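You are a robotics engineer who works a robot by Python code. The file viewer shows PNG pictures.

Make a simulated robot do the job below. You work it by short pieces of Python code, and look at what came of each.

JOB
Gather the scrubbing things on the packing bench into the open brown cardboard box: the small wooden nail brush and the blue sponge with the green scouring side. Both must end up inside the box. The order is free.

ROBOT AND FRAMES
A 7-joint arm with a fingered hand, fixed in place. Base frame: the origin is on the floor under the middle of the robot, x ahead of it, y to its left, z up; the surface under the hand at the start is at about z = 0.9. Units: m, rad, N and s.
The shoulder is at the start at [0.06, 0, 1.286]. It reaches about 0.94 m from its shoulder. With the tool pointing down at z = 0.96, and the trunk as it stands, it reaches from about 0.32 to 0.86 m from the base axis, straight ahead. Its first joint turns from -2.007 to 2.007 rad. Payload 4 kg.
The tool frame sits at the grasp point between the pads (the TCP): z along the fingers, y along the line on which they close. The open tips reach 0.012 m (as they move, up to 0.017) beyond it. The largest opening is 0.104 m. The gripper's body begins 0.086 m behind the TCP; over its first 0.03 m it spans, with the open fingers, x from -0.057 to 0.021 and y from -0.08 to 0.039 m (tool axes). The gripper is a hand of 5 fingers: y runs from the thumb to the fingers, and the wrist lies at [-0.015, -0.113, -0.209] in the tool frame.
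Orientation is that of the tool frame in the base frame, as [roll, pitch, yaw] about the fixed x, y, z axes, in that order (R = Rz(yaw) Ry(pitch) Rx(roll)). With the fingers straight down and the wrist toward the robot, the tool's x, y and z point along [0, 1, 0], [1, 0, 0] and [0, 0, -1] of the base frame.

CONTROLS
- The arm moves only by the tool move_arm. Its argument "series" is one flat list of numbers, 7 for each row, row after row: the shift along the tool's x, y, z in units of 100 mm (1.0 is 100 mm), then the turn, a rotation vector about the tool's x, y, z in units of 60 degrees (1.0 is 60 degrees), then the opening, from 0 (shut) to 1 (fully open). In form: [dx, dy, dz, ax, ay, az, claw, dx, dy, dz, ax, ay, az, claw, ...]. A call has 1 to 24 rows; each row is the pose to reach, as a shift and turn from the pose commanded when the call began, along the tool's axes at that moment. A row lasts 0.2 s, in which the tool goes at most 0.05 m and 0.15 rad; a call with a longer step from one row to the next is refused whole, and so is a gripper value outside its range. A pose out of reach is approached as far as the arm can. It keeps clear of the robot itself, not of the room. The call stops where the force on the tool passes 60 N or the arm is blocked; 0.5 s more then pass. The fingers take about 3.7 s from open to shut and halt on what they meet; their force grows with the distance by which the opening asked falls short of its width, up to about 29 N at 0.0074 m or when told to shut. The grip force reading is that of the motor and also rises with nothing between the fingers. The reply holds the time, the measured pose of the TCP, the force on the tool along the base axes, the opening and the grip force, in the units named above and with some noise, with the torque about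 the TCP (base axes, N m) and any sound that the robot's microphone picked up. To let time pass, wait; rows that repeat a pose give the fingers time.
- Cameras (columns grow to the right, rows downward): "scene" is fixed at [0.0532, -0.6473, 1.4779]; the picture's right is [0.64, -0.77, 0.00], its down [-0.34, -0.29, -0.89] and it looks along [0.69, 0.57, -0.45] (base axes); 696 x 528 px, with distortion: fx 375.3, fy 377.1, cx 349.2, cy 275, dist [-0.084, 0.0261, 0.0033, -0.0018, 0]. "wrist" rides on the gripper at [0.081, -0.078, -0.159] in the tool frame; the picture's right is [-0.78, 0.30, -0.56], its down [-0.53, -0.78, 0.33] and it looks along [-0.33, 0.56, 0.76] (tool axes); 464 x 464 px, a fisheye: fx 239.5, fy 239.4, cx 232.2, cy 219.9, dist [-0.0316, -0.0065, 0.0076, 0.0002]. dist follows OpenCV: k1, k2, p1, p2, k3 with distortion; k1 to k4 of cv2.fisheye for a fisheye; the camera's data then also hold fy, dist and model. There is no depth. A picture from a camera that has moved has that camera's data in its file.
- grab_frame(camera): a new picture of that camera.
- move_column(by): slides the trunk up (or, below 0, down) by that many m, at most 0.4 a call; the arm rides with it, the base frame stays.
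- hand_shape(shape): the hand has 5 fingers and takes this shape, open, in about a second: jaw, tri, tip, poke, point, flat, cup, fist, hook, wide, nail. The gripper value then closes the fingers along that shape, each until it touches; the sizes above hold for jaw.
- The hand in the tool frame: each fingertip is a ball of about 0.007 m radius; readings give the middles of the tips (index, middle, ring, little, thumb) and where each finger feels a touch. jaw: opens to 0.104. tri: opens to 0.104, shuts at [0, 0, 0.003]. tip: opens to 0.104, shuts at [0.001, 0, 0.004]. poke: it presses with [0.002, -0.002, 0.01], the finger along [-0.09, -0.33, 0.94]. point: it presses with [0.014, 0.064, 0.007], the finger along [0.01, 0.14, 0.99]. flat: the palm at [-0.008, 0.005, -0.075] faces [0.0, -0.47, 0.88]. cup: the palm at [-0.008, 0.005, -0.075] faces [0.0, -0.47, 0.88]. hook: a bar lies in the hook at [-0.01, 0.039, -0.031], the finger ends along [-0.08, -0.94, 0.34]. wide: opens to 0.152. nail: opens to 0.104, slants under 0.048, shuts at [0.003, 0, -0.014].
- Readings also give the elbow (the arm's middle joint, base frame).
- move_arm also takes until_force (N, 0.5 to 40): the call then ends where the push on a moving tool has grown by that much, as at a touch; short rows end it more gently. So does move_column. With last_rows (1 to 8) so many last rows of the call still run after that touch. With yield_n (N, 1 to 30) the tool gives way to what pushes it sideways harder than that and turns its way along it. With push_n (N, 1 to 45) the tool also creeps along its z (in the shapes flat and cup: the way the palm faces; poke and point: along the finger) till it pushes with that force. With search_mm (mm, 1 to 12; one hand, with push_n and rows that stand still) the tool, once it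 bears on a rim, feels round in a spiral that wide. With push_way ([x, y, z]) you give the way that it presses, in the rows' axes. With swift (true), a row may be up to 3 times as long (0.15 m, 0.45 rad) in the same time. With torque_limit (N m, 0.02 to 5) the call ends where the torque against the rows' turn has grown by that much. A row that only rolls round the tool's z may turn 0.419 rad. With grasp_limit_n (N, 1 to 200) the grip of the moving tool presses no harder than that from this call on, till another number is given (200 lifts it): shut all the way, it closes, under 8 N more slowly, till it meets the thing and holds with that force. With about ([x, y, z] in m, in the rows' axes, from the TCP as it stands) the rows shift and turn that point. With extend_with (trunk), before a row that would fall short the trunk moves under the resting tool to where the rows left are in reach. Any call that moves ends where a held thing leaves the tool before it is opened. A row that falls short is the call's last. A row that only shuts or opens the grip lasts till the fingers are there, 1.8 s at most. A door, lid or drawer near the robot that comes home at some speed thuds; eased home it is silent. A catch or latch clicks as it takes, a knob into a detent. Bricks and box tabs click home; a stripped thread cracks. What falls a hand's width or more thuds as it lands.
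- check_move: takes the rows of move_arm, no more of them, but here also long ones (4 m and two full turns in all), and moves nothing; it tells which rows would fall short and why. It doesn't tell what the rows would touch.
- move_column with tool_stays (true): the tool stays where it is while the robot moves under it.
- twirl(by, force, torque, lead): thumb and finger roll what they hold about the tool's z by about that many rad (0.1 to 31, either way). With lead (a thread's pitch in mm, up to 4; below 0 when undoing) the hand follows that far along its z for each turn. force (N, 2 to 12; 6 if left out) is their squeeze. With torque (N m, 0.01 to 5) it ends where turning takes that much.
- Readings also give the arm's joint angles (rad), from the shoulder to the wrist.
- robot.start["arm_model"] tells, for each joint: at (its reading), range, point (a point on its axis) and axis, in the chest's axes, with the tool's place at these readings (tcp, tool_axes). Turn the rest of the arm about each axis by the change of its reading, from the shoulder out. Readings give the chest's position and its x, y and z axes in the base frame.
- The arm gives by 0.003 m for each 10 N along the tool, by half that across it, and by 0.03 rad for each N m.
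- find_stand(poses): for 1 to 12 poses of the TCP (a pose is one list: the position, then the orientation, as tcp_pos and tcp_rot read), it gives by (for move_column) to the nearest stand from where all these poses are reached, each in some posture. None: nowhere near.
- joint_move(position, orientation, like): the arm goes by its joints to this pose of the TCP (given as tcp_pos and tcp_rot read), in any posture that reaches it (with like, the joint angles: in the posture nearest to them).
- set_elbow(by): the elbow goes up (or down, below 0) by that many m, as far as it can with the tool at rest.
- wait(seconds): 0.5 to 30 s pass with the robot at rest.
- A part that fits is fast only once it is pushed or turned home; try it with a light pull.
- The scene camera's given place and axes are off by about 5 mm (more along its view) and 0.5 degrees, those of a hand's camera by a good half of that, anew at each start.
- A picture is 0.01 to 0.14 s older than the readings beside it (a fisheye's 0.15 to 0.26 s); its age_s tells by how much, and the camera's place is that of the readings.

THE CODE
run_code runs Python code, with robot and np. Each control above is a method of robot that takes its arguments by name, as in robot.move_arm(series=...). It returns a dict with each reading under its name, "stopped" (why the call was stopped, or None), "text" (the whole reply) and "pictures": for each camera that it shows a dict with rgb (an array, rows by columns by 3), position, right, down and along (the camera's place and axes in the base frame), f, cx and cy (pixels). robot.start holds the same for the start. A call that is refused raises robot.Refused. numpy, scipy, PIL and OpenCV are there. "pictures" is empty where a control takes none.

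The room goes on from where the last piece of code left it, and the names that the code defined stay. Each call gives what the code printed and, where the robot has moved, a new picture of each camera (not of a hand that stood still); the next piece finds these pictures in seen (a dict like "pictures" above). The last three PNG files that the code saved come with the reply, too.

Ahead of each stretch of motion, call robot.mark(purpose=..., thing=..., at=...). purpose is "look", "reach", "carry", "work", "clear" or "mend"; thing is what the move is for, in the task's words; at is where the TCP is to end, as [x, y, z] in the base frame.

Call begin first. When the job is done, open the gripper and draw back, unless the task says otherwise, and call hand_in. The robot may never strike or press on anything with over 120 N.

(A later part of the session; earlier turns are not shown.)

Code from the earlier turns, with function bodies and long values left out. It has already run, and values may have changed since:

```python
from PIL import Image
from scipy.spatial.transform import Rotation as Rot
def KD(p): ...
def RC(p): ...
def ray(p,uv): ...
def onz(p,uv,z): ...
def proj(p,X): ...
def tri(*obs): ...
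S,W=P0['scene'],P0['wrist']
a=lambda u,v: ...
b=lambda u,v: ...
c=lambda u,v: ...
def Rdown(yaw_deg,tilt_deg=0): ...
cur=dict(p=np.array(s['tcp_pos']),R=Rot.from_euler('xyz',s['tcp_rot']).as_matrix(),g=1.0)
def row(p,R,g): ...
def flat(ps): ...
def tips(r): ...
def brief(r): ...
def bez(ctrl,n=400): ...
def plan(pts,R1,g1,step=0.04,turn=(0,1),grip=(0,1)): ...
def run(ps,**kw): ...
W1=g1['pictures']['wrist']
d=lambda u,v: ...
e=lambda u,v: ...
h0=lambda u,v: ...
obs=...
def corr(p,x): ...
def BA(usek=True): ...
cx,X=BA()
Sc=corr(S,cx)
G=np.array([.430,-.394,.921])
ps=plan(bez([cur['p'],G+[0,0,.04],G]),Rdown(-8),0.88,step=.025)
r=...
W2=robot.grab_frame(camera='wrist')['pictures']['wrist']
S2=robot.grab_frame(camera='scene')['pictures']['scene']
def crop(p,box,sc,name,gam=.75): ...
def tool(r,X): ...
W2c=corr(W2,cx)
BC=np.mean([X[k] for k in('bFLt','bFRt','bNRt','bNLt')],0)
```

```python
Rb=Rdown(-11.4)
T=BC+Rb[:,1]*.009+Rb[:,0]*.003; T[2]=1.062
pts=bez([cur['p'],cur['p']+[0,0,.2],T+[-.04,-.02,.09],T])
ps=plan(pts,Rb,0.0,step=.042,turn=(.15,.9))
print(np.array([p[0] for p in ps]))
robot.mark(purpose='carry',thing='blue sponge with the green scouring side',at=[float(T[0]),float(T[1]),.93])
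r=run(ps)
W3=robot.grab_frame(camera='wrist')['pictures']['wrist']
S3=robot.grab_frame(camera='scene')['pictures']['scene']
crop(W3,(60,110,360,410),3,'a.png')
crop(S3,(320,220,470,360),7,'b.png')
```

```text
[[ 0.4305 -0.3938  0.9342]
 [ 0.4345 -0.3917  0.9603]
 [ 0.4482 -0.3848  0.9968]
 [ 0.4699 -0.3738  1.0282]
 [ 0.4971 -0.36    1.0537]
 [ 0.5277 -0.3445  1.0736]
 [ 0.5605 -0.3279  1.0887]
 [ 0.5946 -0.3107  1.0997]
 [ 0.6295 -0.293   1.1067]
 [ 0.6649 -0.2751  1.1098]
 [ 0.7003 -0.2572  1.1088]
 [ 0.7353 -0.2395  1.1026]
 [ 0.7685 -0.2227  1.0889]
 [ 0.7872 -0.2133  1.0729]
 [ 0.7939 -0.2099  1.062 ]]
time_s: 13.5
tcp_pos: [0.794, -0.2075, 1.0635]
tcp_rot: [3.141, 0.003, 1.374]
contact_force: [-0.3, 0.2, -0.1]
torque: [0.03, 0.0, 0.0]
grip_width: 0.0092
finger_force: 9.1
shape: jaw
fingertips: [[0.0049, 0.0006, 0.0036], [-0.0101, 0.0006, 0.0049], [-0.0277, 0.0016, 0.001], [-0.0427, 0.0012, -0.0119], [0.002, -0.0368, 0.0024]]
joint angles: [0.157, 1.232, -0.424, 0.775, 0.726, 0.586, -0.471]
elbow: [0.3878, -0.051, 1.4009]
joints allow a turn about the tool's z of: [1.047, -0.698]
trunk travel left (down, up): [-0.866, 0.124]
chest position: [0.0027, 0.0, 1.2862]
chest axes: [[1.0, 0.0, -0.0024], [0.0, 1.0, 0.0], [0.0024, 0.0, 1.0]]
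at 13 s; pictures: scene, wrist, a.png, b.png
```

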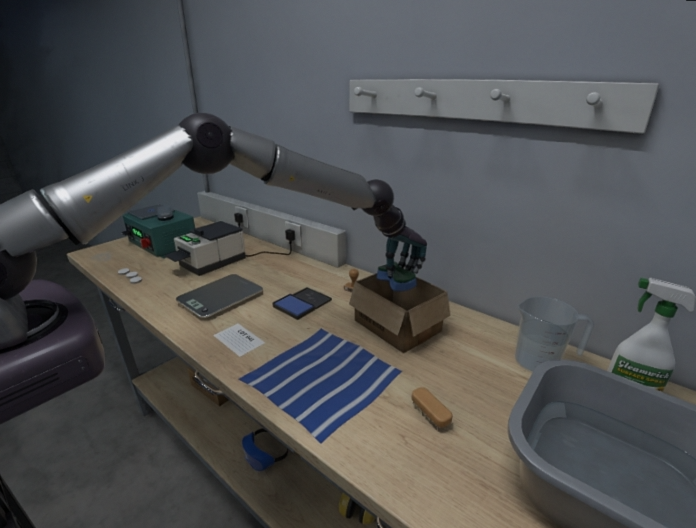

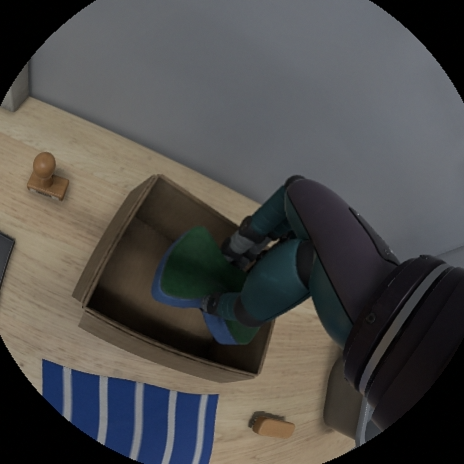

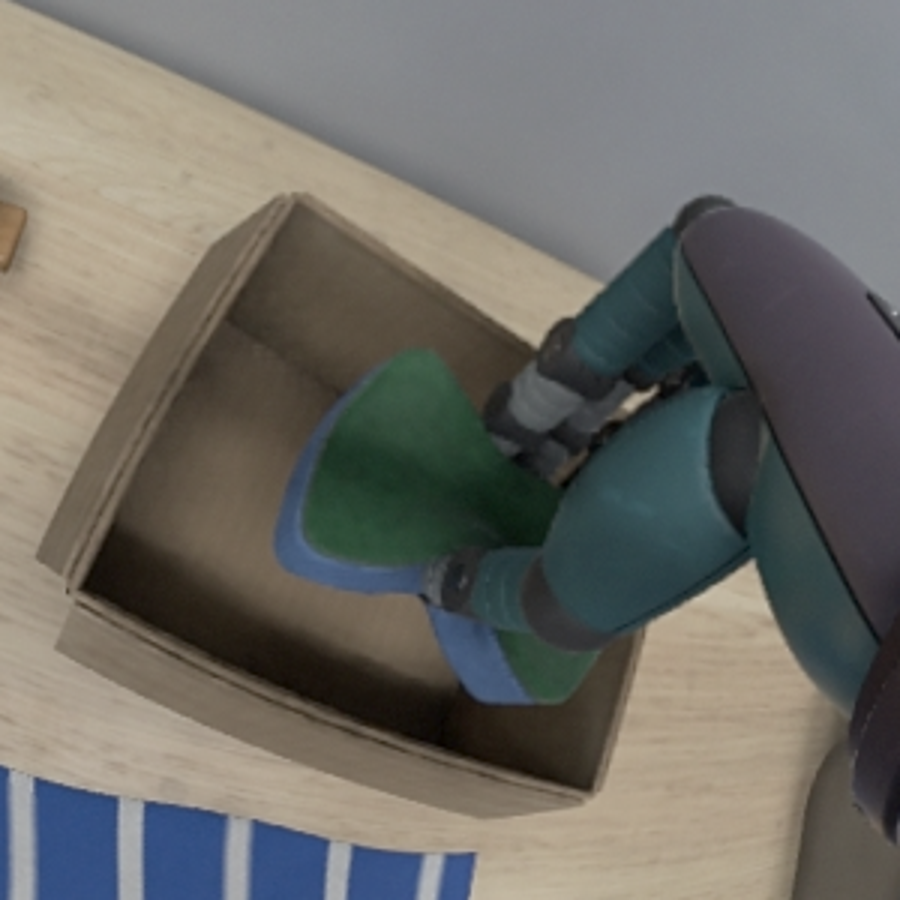

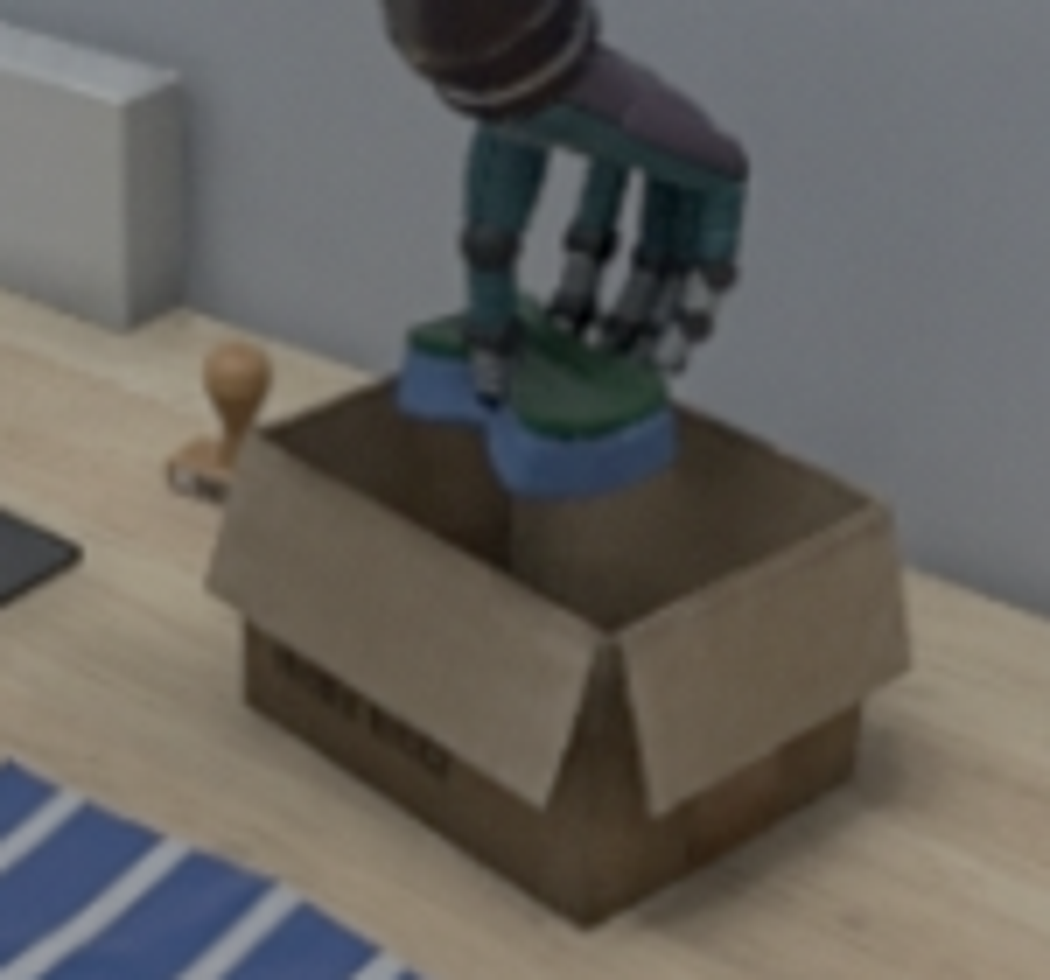

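```python
f3=lambda u,v:(60+u/3-.5,110+v/3-.5)
obs['bFLt'].append((W3,f3(295,195)));obs['bNLt'].append((W3,f3(74,596)));obs['bNRt'].append((W3,f3(593,796)))
obs['flapR'].append((W3,f3(484,819)));obs['cFR'].append((W3,f3(476,852)))
obs['flapL']=[(S,b(135,376)),(W1,e(163,129)),(W3,f3(55,648))]
obs['stamp']=[(S,b(167,162)),(W,c(97,35)),(W3,(44,163))]
obs['cFL']=[(S,(322,328.5)),(W,(123,175)),(W3,(42,359.5))]
cx,X=BA()
W3c=corr(W3,cx);Sc=corr(S,cx)
zr=np.mean([X[k][2] for k in('bFLt','bFRt','bNRt','bNLt')])
for q in [(297,201),(420,280),(520,348),(80,590),(300,697),(589,789),(634,640),(170,390)]:
    print(q,tool(r,onz(W3c,f3(*q),zr)),tool(r,onz(W3,f3(*q),zr)))
print('floor',tool(r,onz(W3c,f3(226,318),.904)),tool(r,onz(W3c,f3(446,712),.904)))
s3=lambda u,v:(320+u/7-.5,220+v/7-.5)
print(tool(r,tri((W3c,f3(478,702)),(Sc,s3(520,500)))[0]),tool(r,tri((W3c,f3(545,702)),(Sc,s3(535,432)))[0]),tool(r,tri((W3c,f3(280,562)),(Sc,s3(400,410)))[0]))
```

```text
[-0.      0.0036 -0.0117 -0.0007  0.0021 -0.0002  0.0002 -0.0004 -0.0028
 -0.0082  0.0056  0.008 ] 0.6493492142628171
bFLt [ 0.8732 -0.1357  1.0219]
bFRt [ 0.8358 -0.3178  1.0207]
bNRt [ 0.6924 -0.2896  1.0228]
bNLt [ 0.7278 -0.1087  1.0238]
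bNRb [ 0.6945 -0.2897  0.902 ]
bNLb [ 0.7308 -0.1059  0.9007]
flapR [ 0.6695 -0.2833  0.9641]
cFR [ 0.6349 -0.3225  0.9024]
cNR [ 0.3733 -0.3152  0.9019]
sFL [ 0.4678 -0.3556  0.9333]
sFR [ 0.4557 -0.4497  0.933 ]
sNL [ 0.4044 -0.348   0.932 ]
flapL [ 0.7062 -0.1051  0.9642]
stamp [0.862  0.0046 0.9621]
cFL [ 0.6381 -0.0642  0.904 ]
(297, 201) [0.0842 0.062  0.041 ] [0.0853 0.0617 0.041 ]
(420, 280) [0.0323 0.0634 0.0412] [0.0341 0.0637 0.0412]
(520, 348) [-0.0133  0.0631  0.0413] [-0.011   0.0639  0.0413]
(80, 590) [ 0.0834 -0.0821  0.0409] [ 0.0828 -0.0808  0.0409]
(300, 697) [ 0.0143 -0.0813  0.0411] [ 0.0145 -0.0792  0.0411]
(589, 789) [-0.0988 -0.0813  0.0415] [-0.097  -0.0777  0.0415]
(634, 640) [-0.1    -0.0201  0.0415] [-0.0974 -0.0174  0.0415]
(170, 390) [ 0.0866 -0.0181  0.041 ] [ 0.0867 -0.0175  0.041 ]
floor [0.0837 0.0637 0.1593] [-0.0982 -0.0628  0.1598]
[-0.0341 -0.0624  0.0261] [-0.0374 -0.0592 -0.001 ] [ 0.0392 -0.0495  0.0236]
at 13 s; pictures: none, as the robot has not moved
```

```python
r3=r
Rm=Rot.from_euler('xyz',r['tcp_rot']).as_matrix()
BCi=np.array(r['tcp_pos'])+Rm@[-.007,-.009,0]; print(BCi)
D=cur['p']+Rb[:,0]*.024+Rb[:,1]*-.005; D[2]=.929
robot.mark(purpose='carry',thing='blue sponge with the green scouring side',at=[float(v) for v in D])
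ps=plan(bez([cur['p'],D+[0,0,.09],D+[0,0,.012]]),Rb,0.0,step=.025)
r=run(ps)
if not r['stopped'] and np.linalg.norm(r['contact_force'])<3:
    r=run([(D+[0,0,.008],Rb,0),(D+[0,0,.004],Rb,0),(D,Rb,0)],until_force=2.5)
W4=robot.grab_frame(camera='wrist')['pictures']['wrist']
S4=robot.grab_frame(camera='scene')['pictures']['scene']
crop(W4,(0,20,400,464),2,'a.png',.6)
crop(S4,(320,220,470,360),7,'b.png')
```

```text
[ 0.7838 -0.2126  1.0635]
time_s: 15.3
tcp_pos: [0.7918, -0.1844, 0.9429]
tcp_rot: [3.141, 0.003, 1.374]
contact_force: [0.3, 0.2, 0.3]
torque: [0.02, 0.02, -0.02]
grip_width: 0.0092
finger_force: 8.8
shape: jaw
fingertips: [[0.0049, 0.0006, 0.0036], [-0.0101, 0.0006, 0.0049], [-0.0277, 0.0016, 0.001], [-0.0427, 0.0012, -0.0119], [0.002, -0.0368, 0.0024]]
joint angles: [0.157, 1.429, -0.344, 0.73, 0.738, 0.412, -0.496]
elbow: [0.4061, -0.052, 1.3372]
joints allow a turn about the tool's z of: [1.047, -0.698]
trunk travel left (down, up): [-0.866, 0.124]
chest position: [0.0028, 0.0, 1.2862]
chest axes: [[1.0, 0.0, -0.0025], [0.0, 1.0, 0.0], [0.0025, 0.0, 1.0]]
time_s: 16.3
tcp_pos: [0.792, -0.1862, 0.9337]
tcp_rot: [3.141, 0.003, 1.374]
contact_force: [-0.8, 0.7, 1.9]
torque: [-0.02, 0.07, -0.02]
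grip_width: 0.0092
finger_force: 8.8
shape: jaw
fingertips: [[0.0049, 0.0006, 0.0036], [-0.0092, 0.0004, 0.0048], [-0.0277, 0.0016, 0.001], [-0.0427, 0.0012, -0.0119], [0.002, -0.0368, 0.0024]]
joint angles: [0.162, 1.459, -0.342, 0.703, 0.737, 0.408, -0.49]
elbow: [0.4035, -0.0576, 1.3255]
joints allow a turn about the tool's z of: [1.047, -0.524]
trunk travel left (down, up): [-0.866, 0.124]
chest position: [0.0024, 0.0002, 1.2863]
chest axes: [[1.0, 0.0, -0.0022], [0.0, 1.0, -0.0001], [0.0022, 0.0001, 1.0]]
at 16 s; pictures: scene, wrist, a.png, b.png
```

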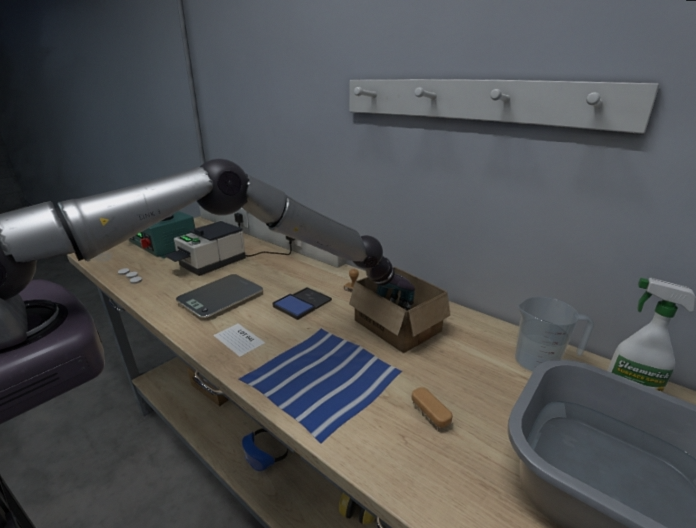

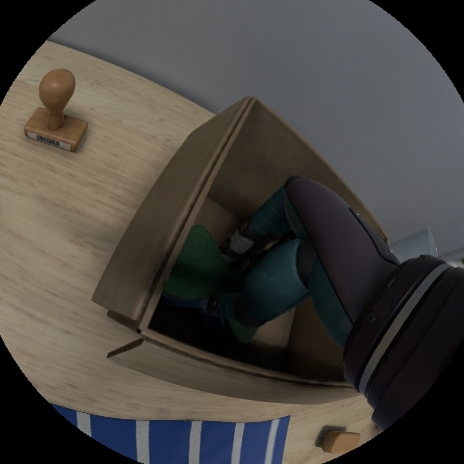

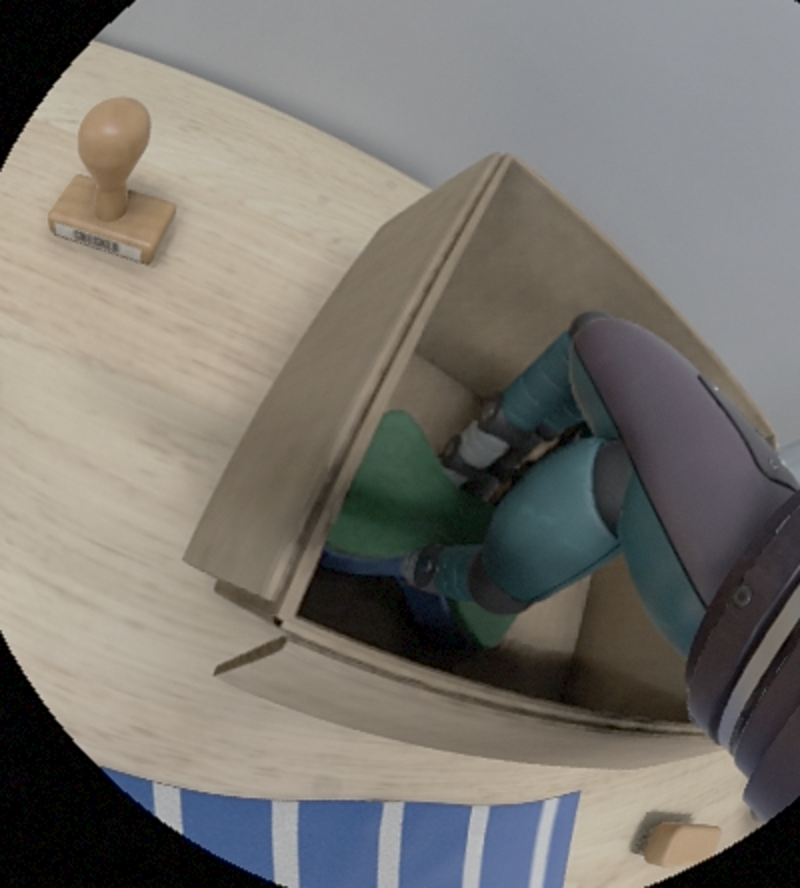

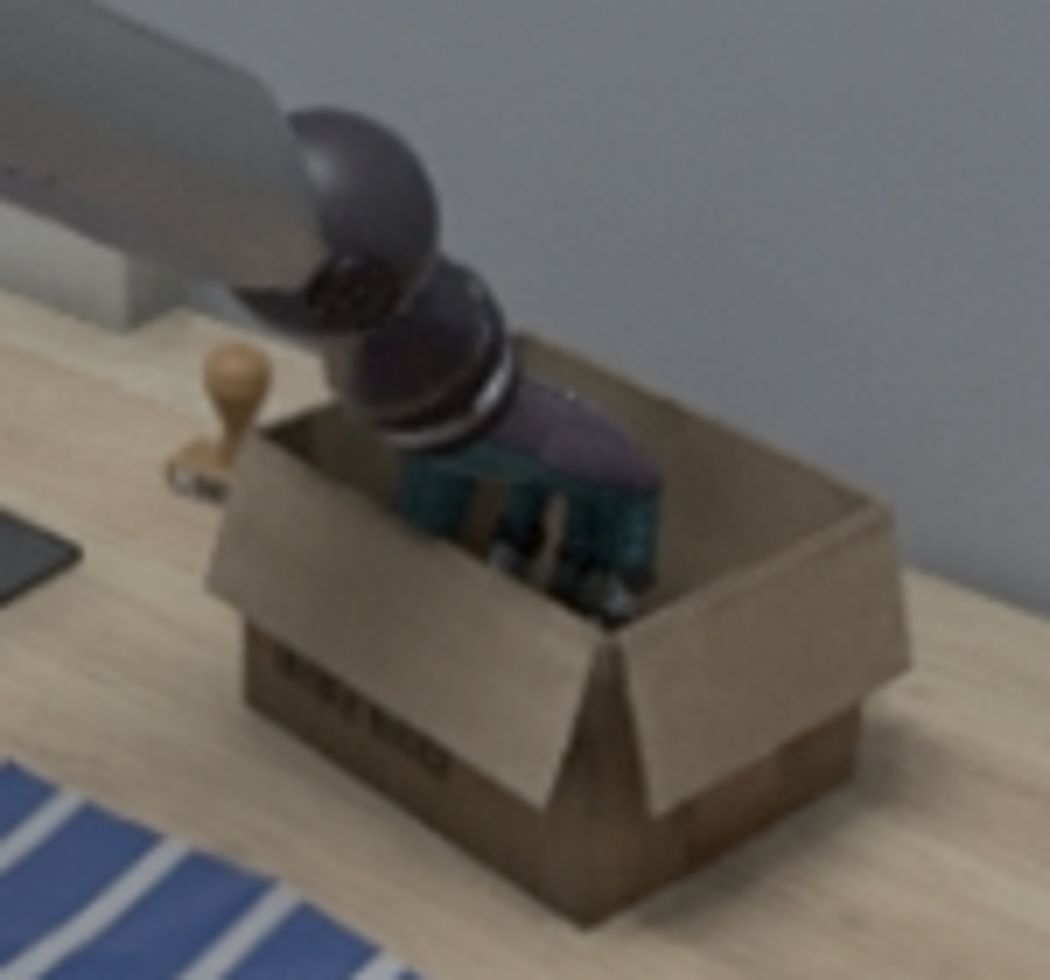

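```python
D2=D+Rb[:,1]*-.004+[0,0,.001]
robot.mark(purpose='clear',thing='blue sponge with the green scouring side',at=[float(D2[0]),float(D2[1]),1.06])
r=run([(D2,Rb,.2),(D2,Rb,.45),(D2,Rb,.72)])
W4=robot.grab_frame(camera='wrist')['pictures']['wrist']
crop(W4,(100,120,360,400),3,'a.png',.55)
```

```text
time_s: 18.8
tcp_pos: [0.7893, -0.1841, 0.9315]
tcp_rot: [3.141, 0.003, 1.374]
contact_force: [0.1, 0.7, -0.1]
mean force: [-0.24, -0.04, -0.04]
torque: [0.02, 0.01, 0.0]
grip_width: 0.0751
finger_force: 0.0
shape: jaw
fingertips: [[0.0057, 0.0447, 0.0036], [-0.0111, 0.0446, 0.0044], [-0.0287, 0.0453, 0.0011], [-0.0418, 0.0459, -0.0131], [0.0001, -0.0459, 0.0033]]
joint angles: [0.15, 1.449, -0.358, 0.737, 0.794, 0.394, -0.536]
elbow: [0.403, -0.0511, 1.3288]
joints allow a turn about the tool's z of: [1.047, -0.698]
trunk travel left (down, up): [-0.866, 0.124]
chest position: [0.0034, 0.0003, 1.2863]
chest axes: [[1.0, 0.0, -0.0024], [0.0, 1.0, -0.0001], [0.0024, 0.0001, 1.0]]
at 19 s; pictures: scene, wrist, a.png
```

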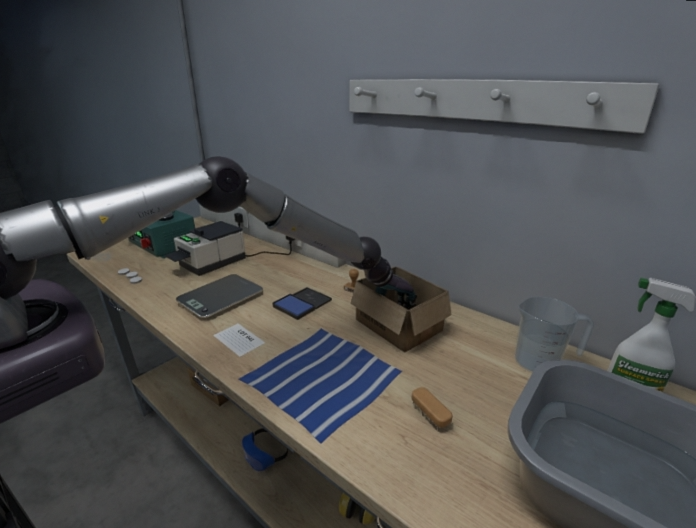

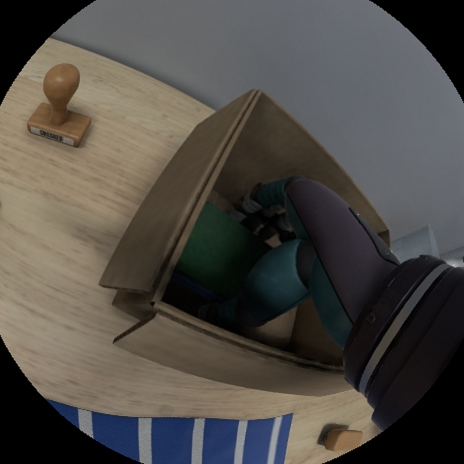

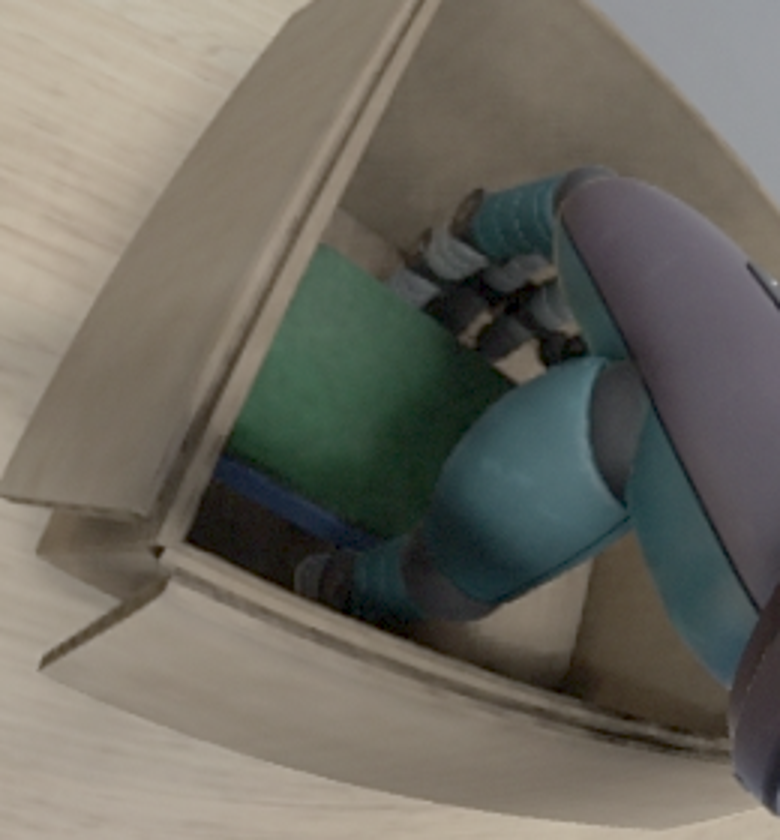

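```python
W4c=corr(W4,cx)
for q in [(257,93),(159,301),(330,160),(290,357)]:
    P=onz(W4c,q,zr);print(q,P,tool(r,P))
S5=robot.grab_frame(camera='scene')['pictures']['scene']
crop(S5,(330,250,470,370),7,'a.png')
crop(W4,(300,410,380,464),10,'b.png')
crop(W3,(235,400,315,454),10,'c.png')
print(tri((W3c,(276.5,428.5)),(Sc,a(718,238)),(W4c,(346.5,440))))
```

```text
(257, 93) [ 0.8669 -0.1325  1.0223] [ 0.0655  0.0661 -0.0909]
(159, 301) [ 0.7346 -0.1077  1.0223] [ 0.0639 -0.0685 -0.091 ]
(330, 160) [ 0.8543 -0.2049  1.0223] [-0.0079  0.0679 -0.0907]
(290, 357) [ 0.7212 -0.1651  1.0223] [ 0.005  -0.0704 -0.0908]
(array([ 0.561 , -0.4362,  0.9293]), [0.002039028824127123, 0.002212744803112239, 0.0032438611868292632])
at 19 s; pictures: a.png, b.png, c.png
```

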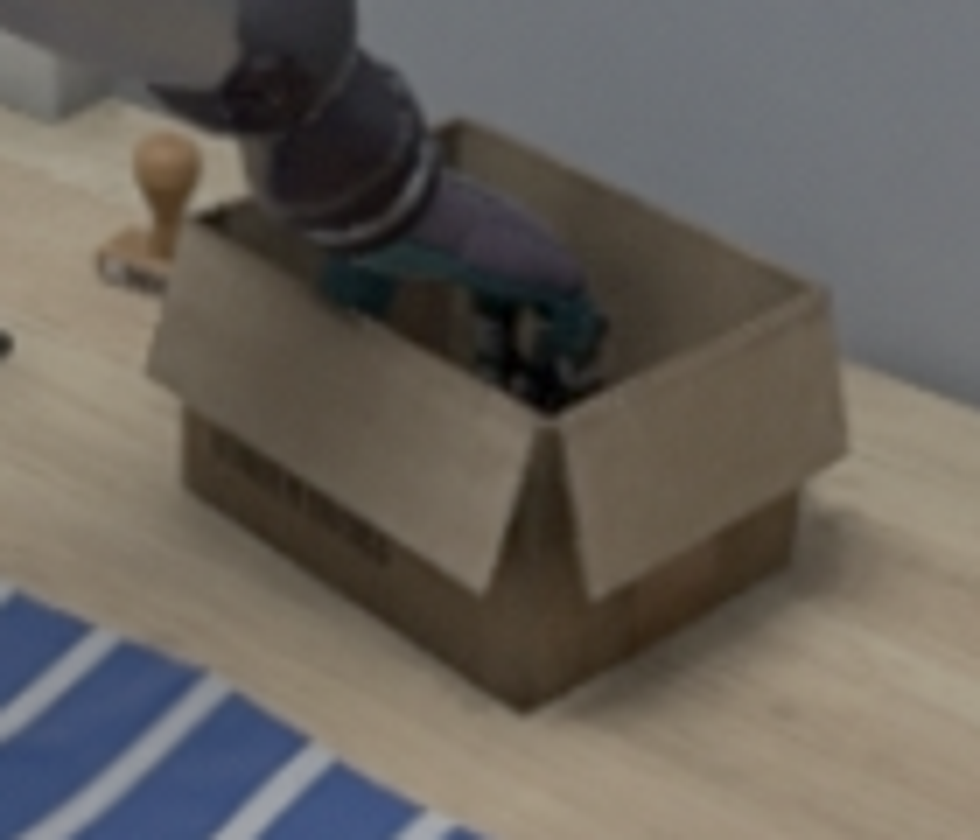

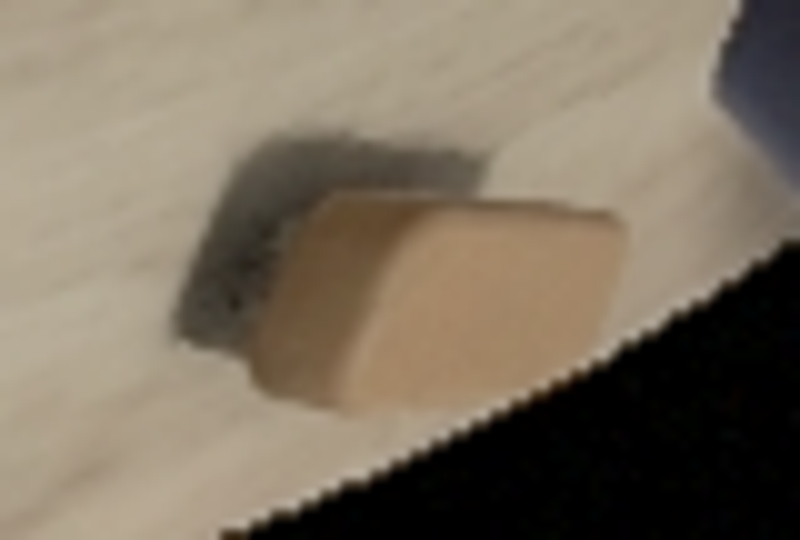

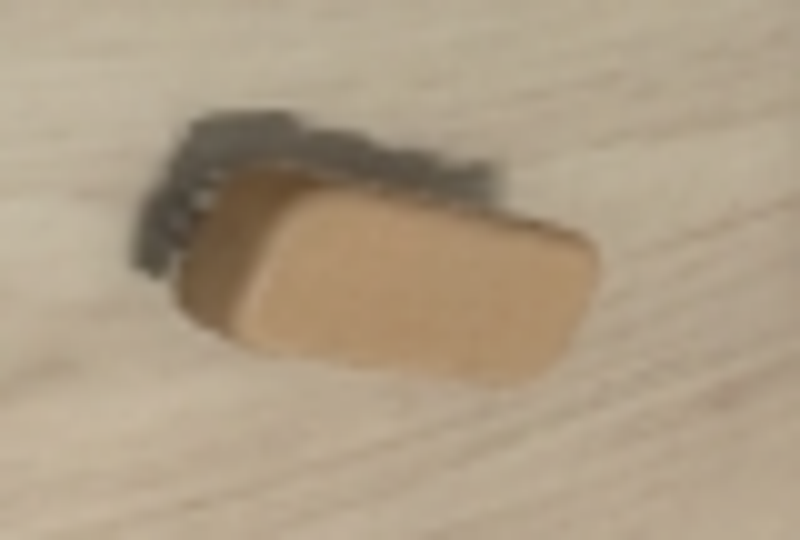

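```python
Rn=Rdown(-21)
GB=np.array([.560,-.436,.924])+Rn[:,0]*.005
H=GB+[0,0,.062]
U=cur['p']+Rb[:,1]*-.005; U[2]=1.035
p1=bez([cur['p'],cur['p']+[0,0,.02],U-[0,0,.07],U],100)
p2=bez([U,U+[0,0,.075],H+[0.03,0.03,.17],H+[0,0,.07],H])
ps=plan(np.vstack([p1,p2[1:]]),Rn,.62,step=.04,turn=(.32,.9),grip=(.3,.8))
print(np.array([p[0] for p in ps]))
k=[i for i,p in enumerate(ps) if p[0][2]>1.05][0]
robot.mark(purpose='reach',thing='small wooden nail brush',at=[float(v) for v in GB])
r=run(ps)
W5=robot.grab_frame(camera='wrist')['pictures']['wrist']
S5=robot.grab_frame(camera='scene')['pictures']['scene']
crop(W5,(130,180,290,350),6,'a.png')
crop(S5,(360,340,500,460),7,'b.png')
```

```text
[[ 0.7893 -0.1845  0.9426]
 [ 0.7871 -0.1841  0.9676]
 [ 0.7853 -0.1837  1.0053]
 [ 0.7841 -0.1845  1.0429]
 [ 0.7678 -0.2029  1.0706]
 [ 0.7453 -0.2282  1.087 ]
 [ 0.7212 -0.2552  1.0973]
 [ 0.6963 -0.283   1.1031]
 [ 0.6712 -0.3111  1.1048]
 [ 0.646  -0.339   1.102 ]
 [ 0.6214 -0.3664  1.094 ]
 [ 0.5981 -0.392   1.0792]
 [ 0.5784 -0.4136  1.0556]
 [ 0.5657 -0.4273  1.0231]
 [ 0.5622 -0.4309  0.9986]
 [ 0.5618 -0.4313  0.986 ]]
time_s: 23.0
tcp_pos: [0.5615, -0.4319, 0.9868]
tcp_rot: [3.141, 0.001, 1.203]
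contact_force: [-0.1, 0.3, -0.1]
torque: [0.01, -0.03, -0.01]
grip_width: 0.0646
finger_force: 0.2
shape: jaw
fingertips: [[0.0066, 0.0393, 0.0038], [-0.0114, 0.0389, 0.0044], [-0.0279, 0.04, 0.0011], [-0.0435, 0.0424, -0.0115], [0.0001, -0.0409, 0.0036]]
joint angles: [0.796, 1.103, -0.012, 1.253, 0.988, 0.321, -1.311]
elbow: [0.2783, -0.2215, 1.4454]
joints allow a turn about the tool's z of: [2.269, -1.222]
trunk travel left (down, up): [-0.866, 0.124]
chest position: [0.002, -0.0011, 1.2857]
chest axes: [[1.0, 0.0, -0.0015], [0.0, 1.0, 0.001], [0.0015, -0.001, 1.0]]
at 23 s; pictures: scene, wrist, a.png, b.png
```

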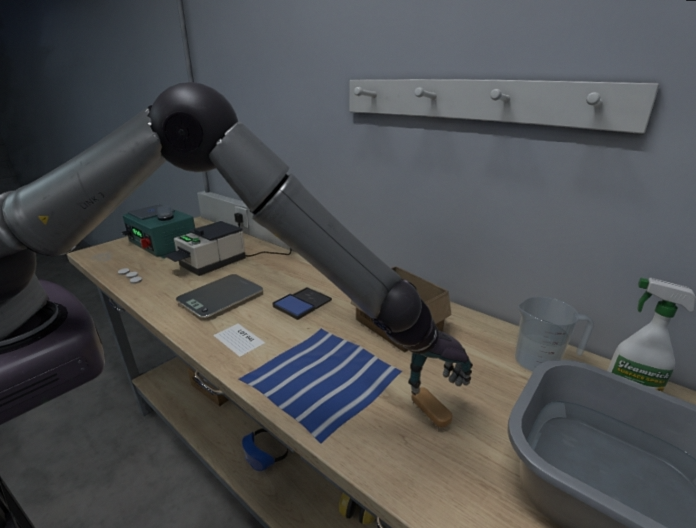

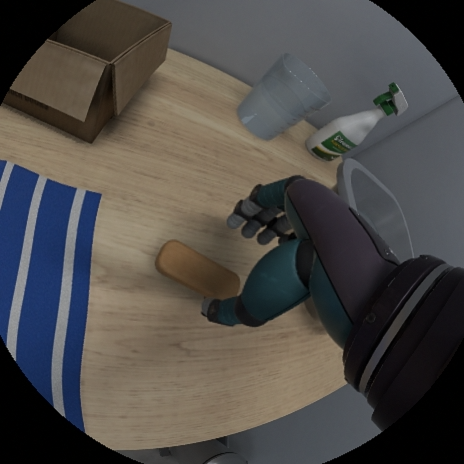

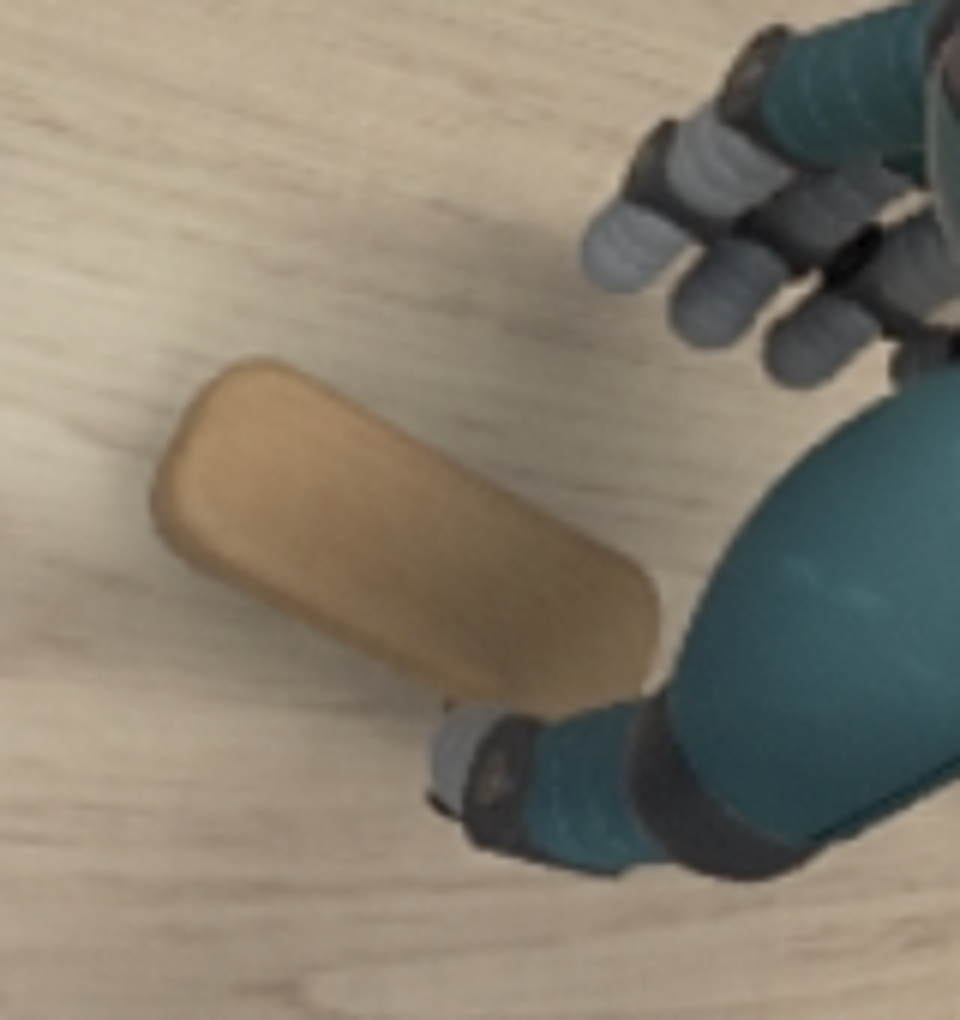

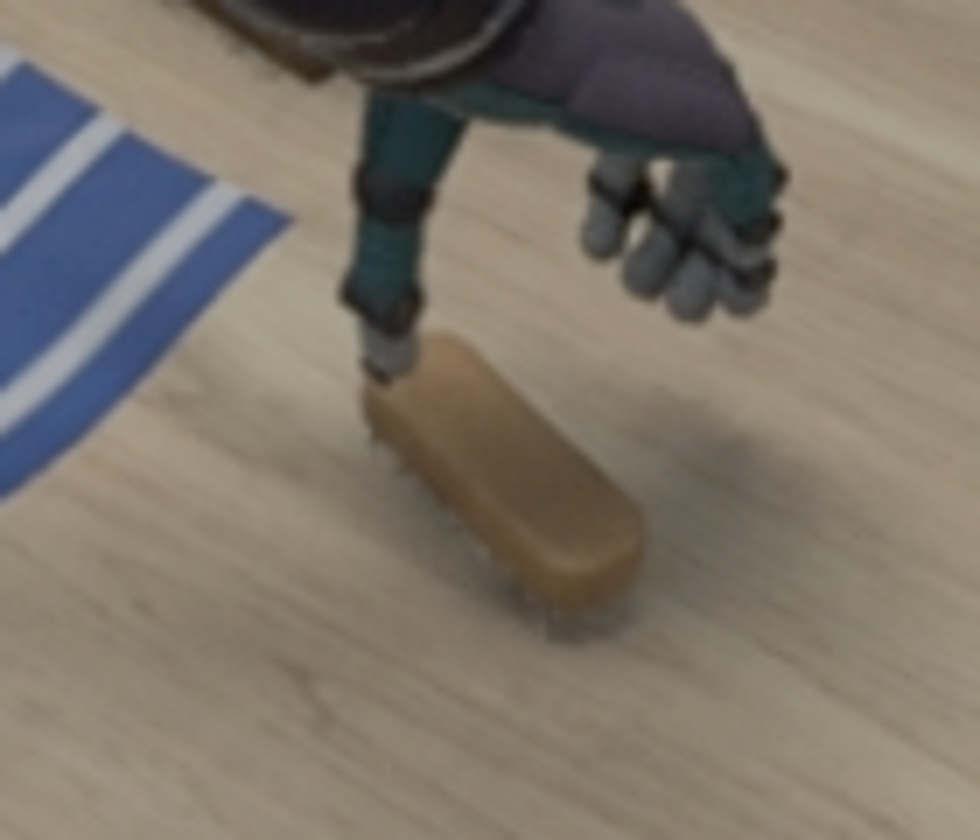

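```python
W5c=corr(W5,cx); w5=lambda u,v:(130+u/6-.5,180+v/6-.5)
for q,u in [((243,340),(660,108)),((675,580),(868,310)),((155,505),(563,160)),((415,545),(717,238))]:
    P,er=tri((W5c,w5(*q)),(Sc,a(*u)));print(P,er,tool(r,P))
for q in [(320,388),(600,545),(200,398),(658,640)]: print('top',tool(r,onz(W5c,w5(*q),.93)))
for q in [(215,577),(430,690),(153,485)]: print('bot',tool(r,onz(W5c,w5(*q),.918)))
print('box',onz(W5c,(91,142.5),.901),tri((W5c,(111,63)),(Sc,b(548,421))))
# heights along the near corner
for v in (365,402,436):
    o,dd=ray(Sc,a(783,v)); P=np.array([.531,-.472]); t=np.linalg.norm(P-o[:2])/np.linalg.norm(dd[:2]); print(o+t*dd)
```

```text
[ 0.5953 -0.3982  0.9316] [0.0012127537263882382, 0.0012127537263883536] [0.0437 0.0194 0.0552]
[ 0.562  -0.483   0.9339] [9.795504866932624e-05, 9.795504866918219e-05] [-0.0474  0.0188  0.053 ]
[ 0.565  -0.3854  0.9269] [0.00040838832922283956, 0.0004083883292226804] [ 0.0447 -0.0135  0.0598]
[ 0.566  -0.4343  0.9255] [0.0011366387074923593, 0.0011366387074923405] [-0.0006  0.005   0.0613]
top [0.0282 0.0186 0.0568]
top [-0.0321  0.0195  0.0568]
top [0.046  0.0058 0.0568]
top [-0.0501  0.0081  0.0569]
bot [ 0.0284 -0.0164  0.0688]
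bot [-0.0155 -0.0166  0.0688]
bot [ 0.0447 -0.0075  0.0688]
box [ 0.7003 -0.2878  0.901 ] (array([ 0.6968, -0.2896,  1.0235]), [0.00029584269233991835, 0.0002958426923397653])
[ 0.5315 -0.4734  0.9326]
[ 0.5321 -0.4749  0.9193]
[ 0.5326 -0.4763  0.9068]
at 23 s; pictures: none, as the robot has not moved
```

```python
GB=cur['p']+Rn[:,0]*.002+Rn[:,1]*.001; GB[2]=.925
robot.mark(purpose='reach',thing='small wooden nail brush',at=[float(v) for v in GB])
r=run(plan(bez([cur['p'],GB+[0,0,.03],GB]),Rn,.54,step=.025))
if not r['stopped'] and abs(r['contact_force'][2])<4:
    r=run([(GB,Rn,0.0)],grasp_limit_n=10)
W6=robot.grab_frame(camera='wrist')['pictures']['wrist']
S6=robot.grab_frame(camera='scene')['pictures']['scene']
crop(W6,(130,180,290,350),6,'a.png')
crop(S6,(360,340,500,460),7,'b.png')
```

```text
time_s: 24.3
tcp_pos: [0.5622, -0.4292, 0.9268]
tcp_rot: [3.141, 0.001, 1.203]
contact_force: [0.5, -0.5, 0.2]
torque: [-0.03, -0.03, 0.0]
grip_width: 0.0559
finger_force: 0.1
shape: jaw
fingertips: [[0.0063, 0.0349, 0.0039], [-0.0111, 0.0348, 0.0036], [-0.0286, 0.0356, 0.0002], [-0.0436, 0.038, -0.012], [0.0001, -0.0365, 0.0035]]
joint angles: [0.859, 1.236, 0.098, 1.196, 1.002, 0.23, -1.417]
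elbow: [0.278, -0.2495, 1.4008]
joints allow a turn about the tool's z of: [0.524, -1.222]
trunk travel left (down, up): [-0.866, 0.124]
chest position: [0.002, -0.0013, 1.2857]
chest axes: [[1.0, 0.0, -0.0015], [0.0, 1.0, 0.0011], [0.0015, -0.0011, 1.0]]
time_s: 26.9
tcp_pos: [0.5625, -0.4293, 0.9265]
tcp_rot: [3.141, 0.001, 1.203]
contact_force: [0.3, -0.3, 0.4]
mean force: [-0.11, 0.09, -0.23]
torque: [-0.01, -0.03, -0.04]
grip_width: 0.0
finger_force: 3.1
shape: jaw
fingertips: [[0.0066, 0.004, 0.0037], [-0.011, 0.0017, 0.0027], [-0.0282, 0.0034, -0.0005], [-0.0438, 0.0064, -0.0122], [0.0001, -0.0064, 0.0028]]
joint angles: [0.857, 1.237, 0.096, 1.194, 1.002, 0.23, -1.415]
elbow: [0.2735, -0.2482, 1.4001]
joints allow a turn about the tool's z of: [0.524, -1.222]
trunk travel left (down, up): [-0.866, 0.124]
chest position: [0.002, -0.0012, 1.2857]
chest axes: [[1.0, 0.0, -0.0015], [0.0, 1.0, 0.001], [0.0015, -0.001, 1.0]]
at 27 s; pictures: scene, wrist, a.png, b.png
```

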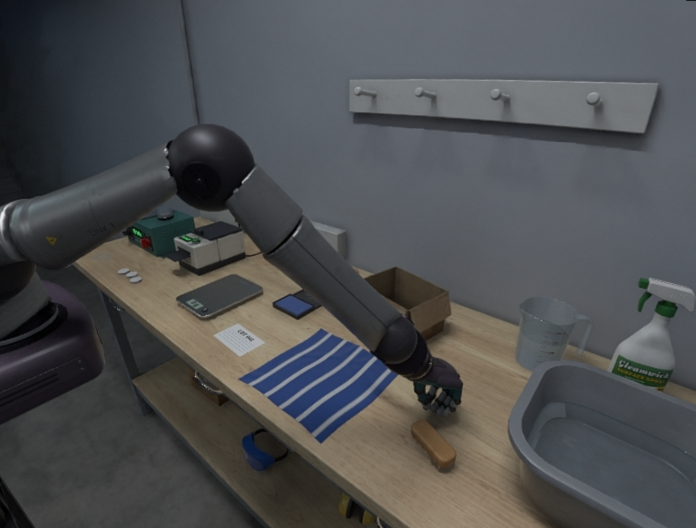

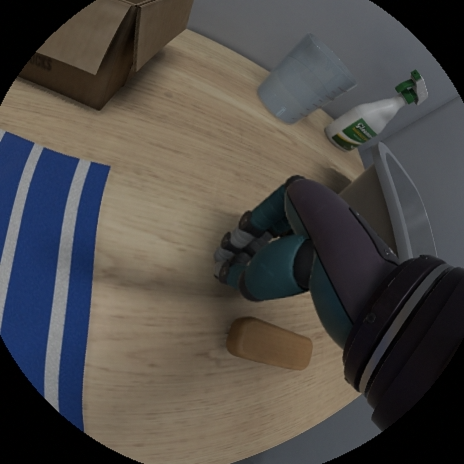

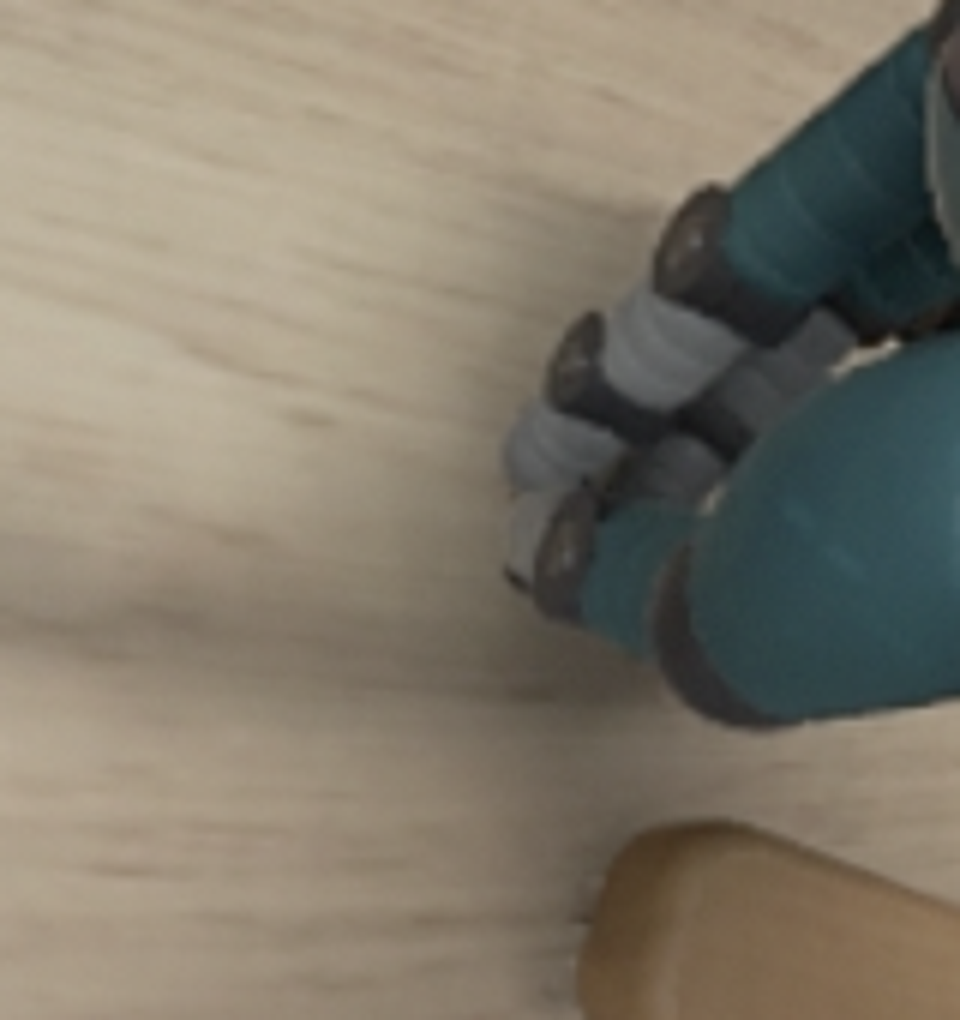

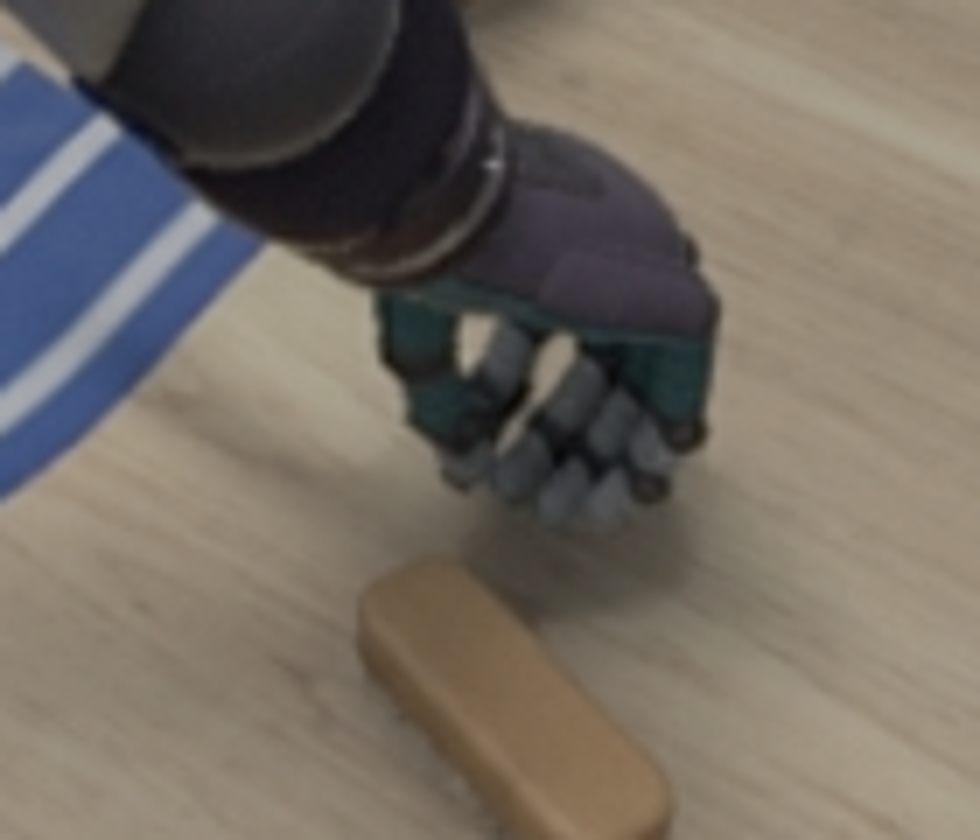

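```python
def avg(cam,n=6):
    ps=[robot.grab_frame(camera=cam)['pictures'][cam] for _ in range(n)]
    p=dict(ps[-1]);p['rgb']=np.mean([q['rgb'] for q in ps],0);p['position']=np.mean([q['position'] for q in ps],0);return p
W6=avg('wrist');S6=avg('scene')
crop(W6,(215,300,325,385),9,'a.png')
crop(S6,(400,410,470,485),12,'b.png')
crop(W1,(205,155,275,225),12,'c.png')
```

```text
at 27 s; pictures: a.png, b.png, c.png
```

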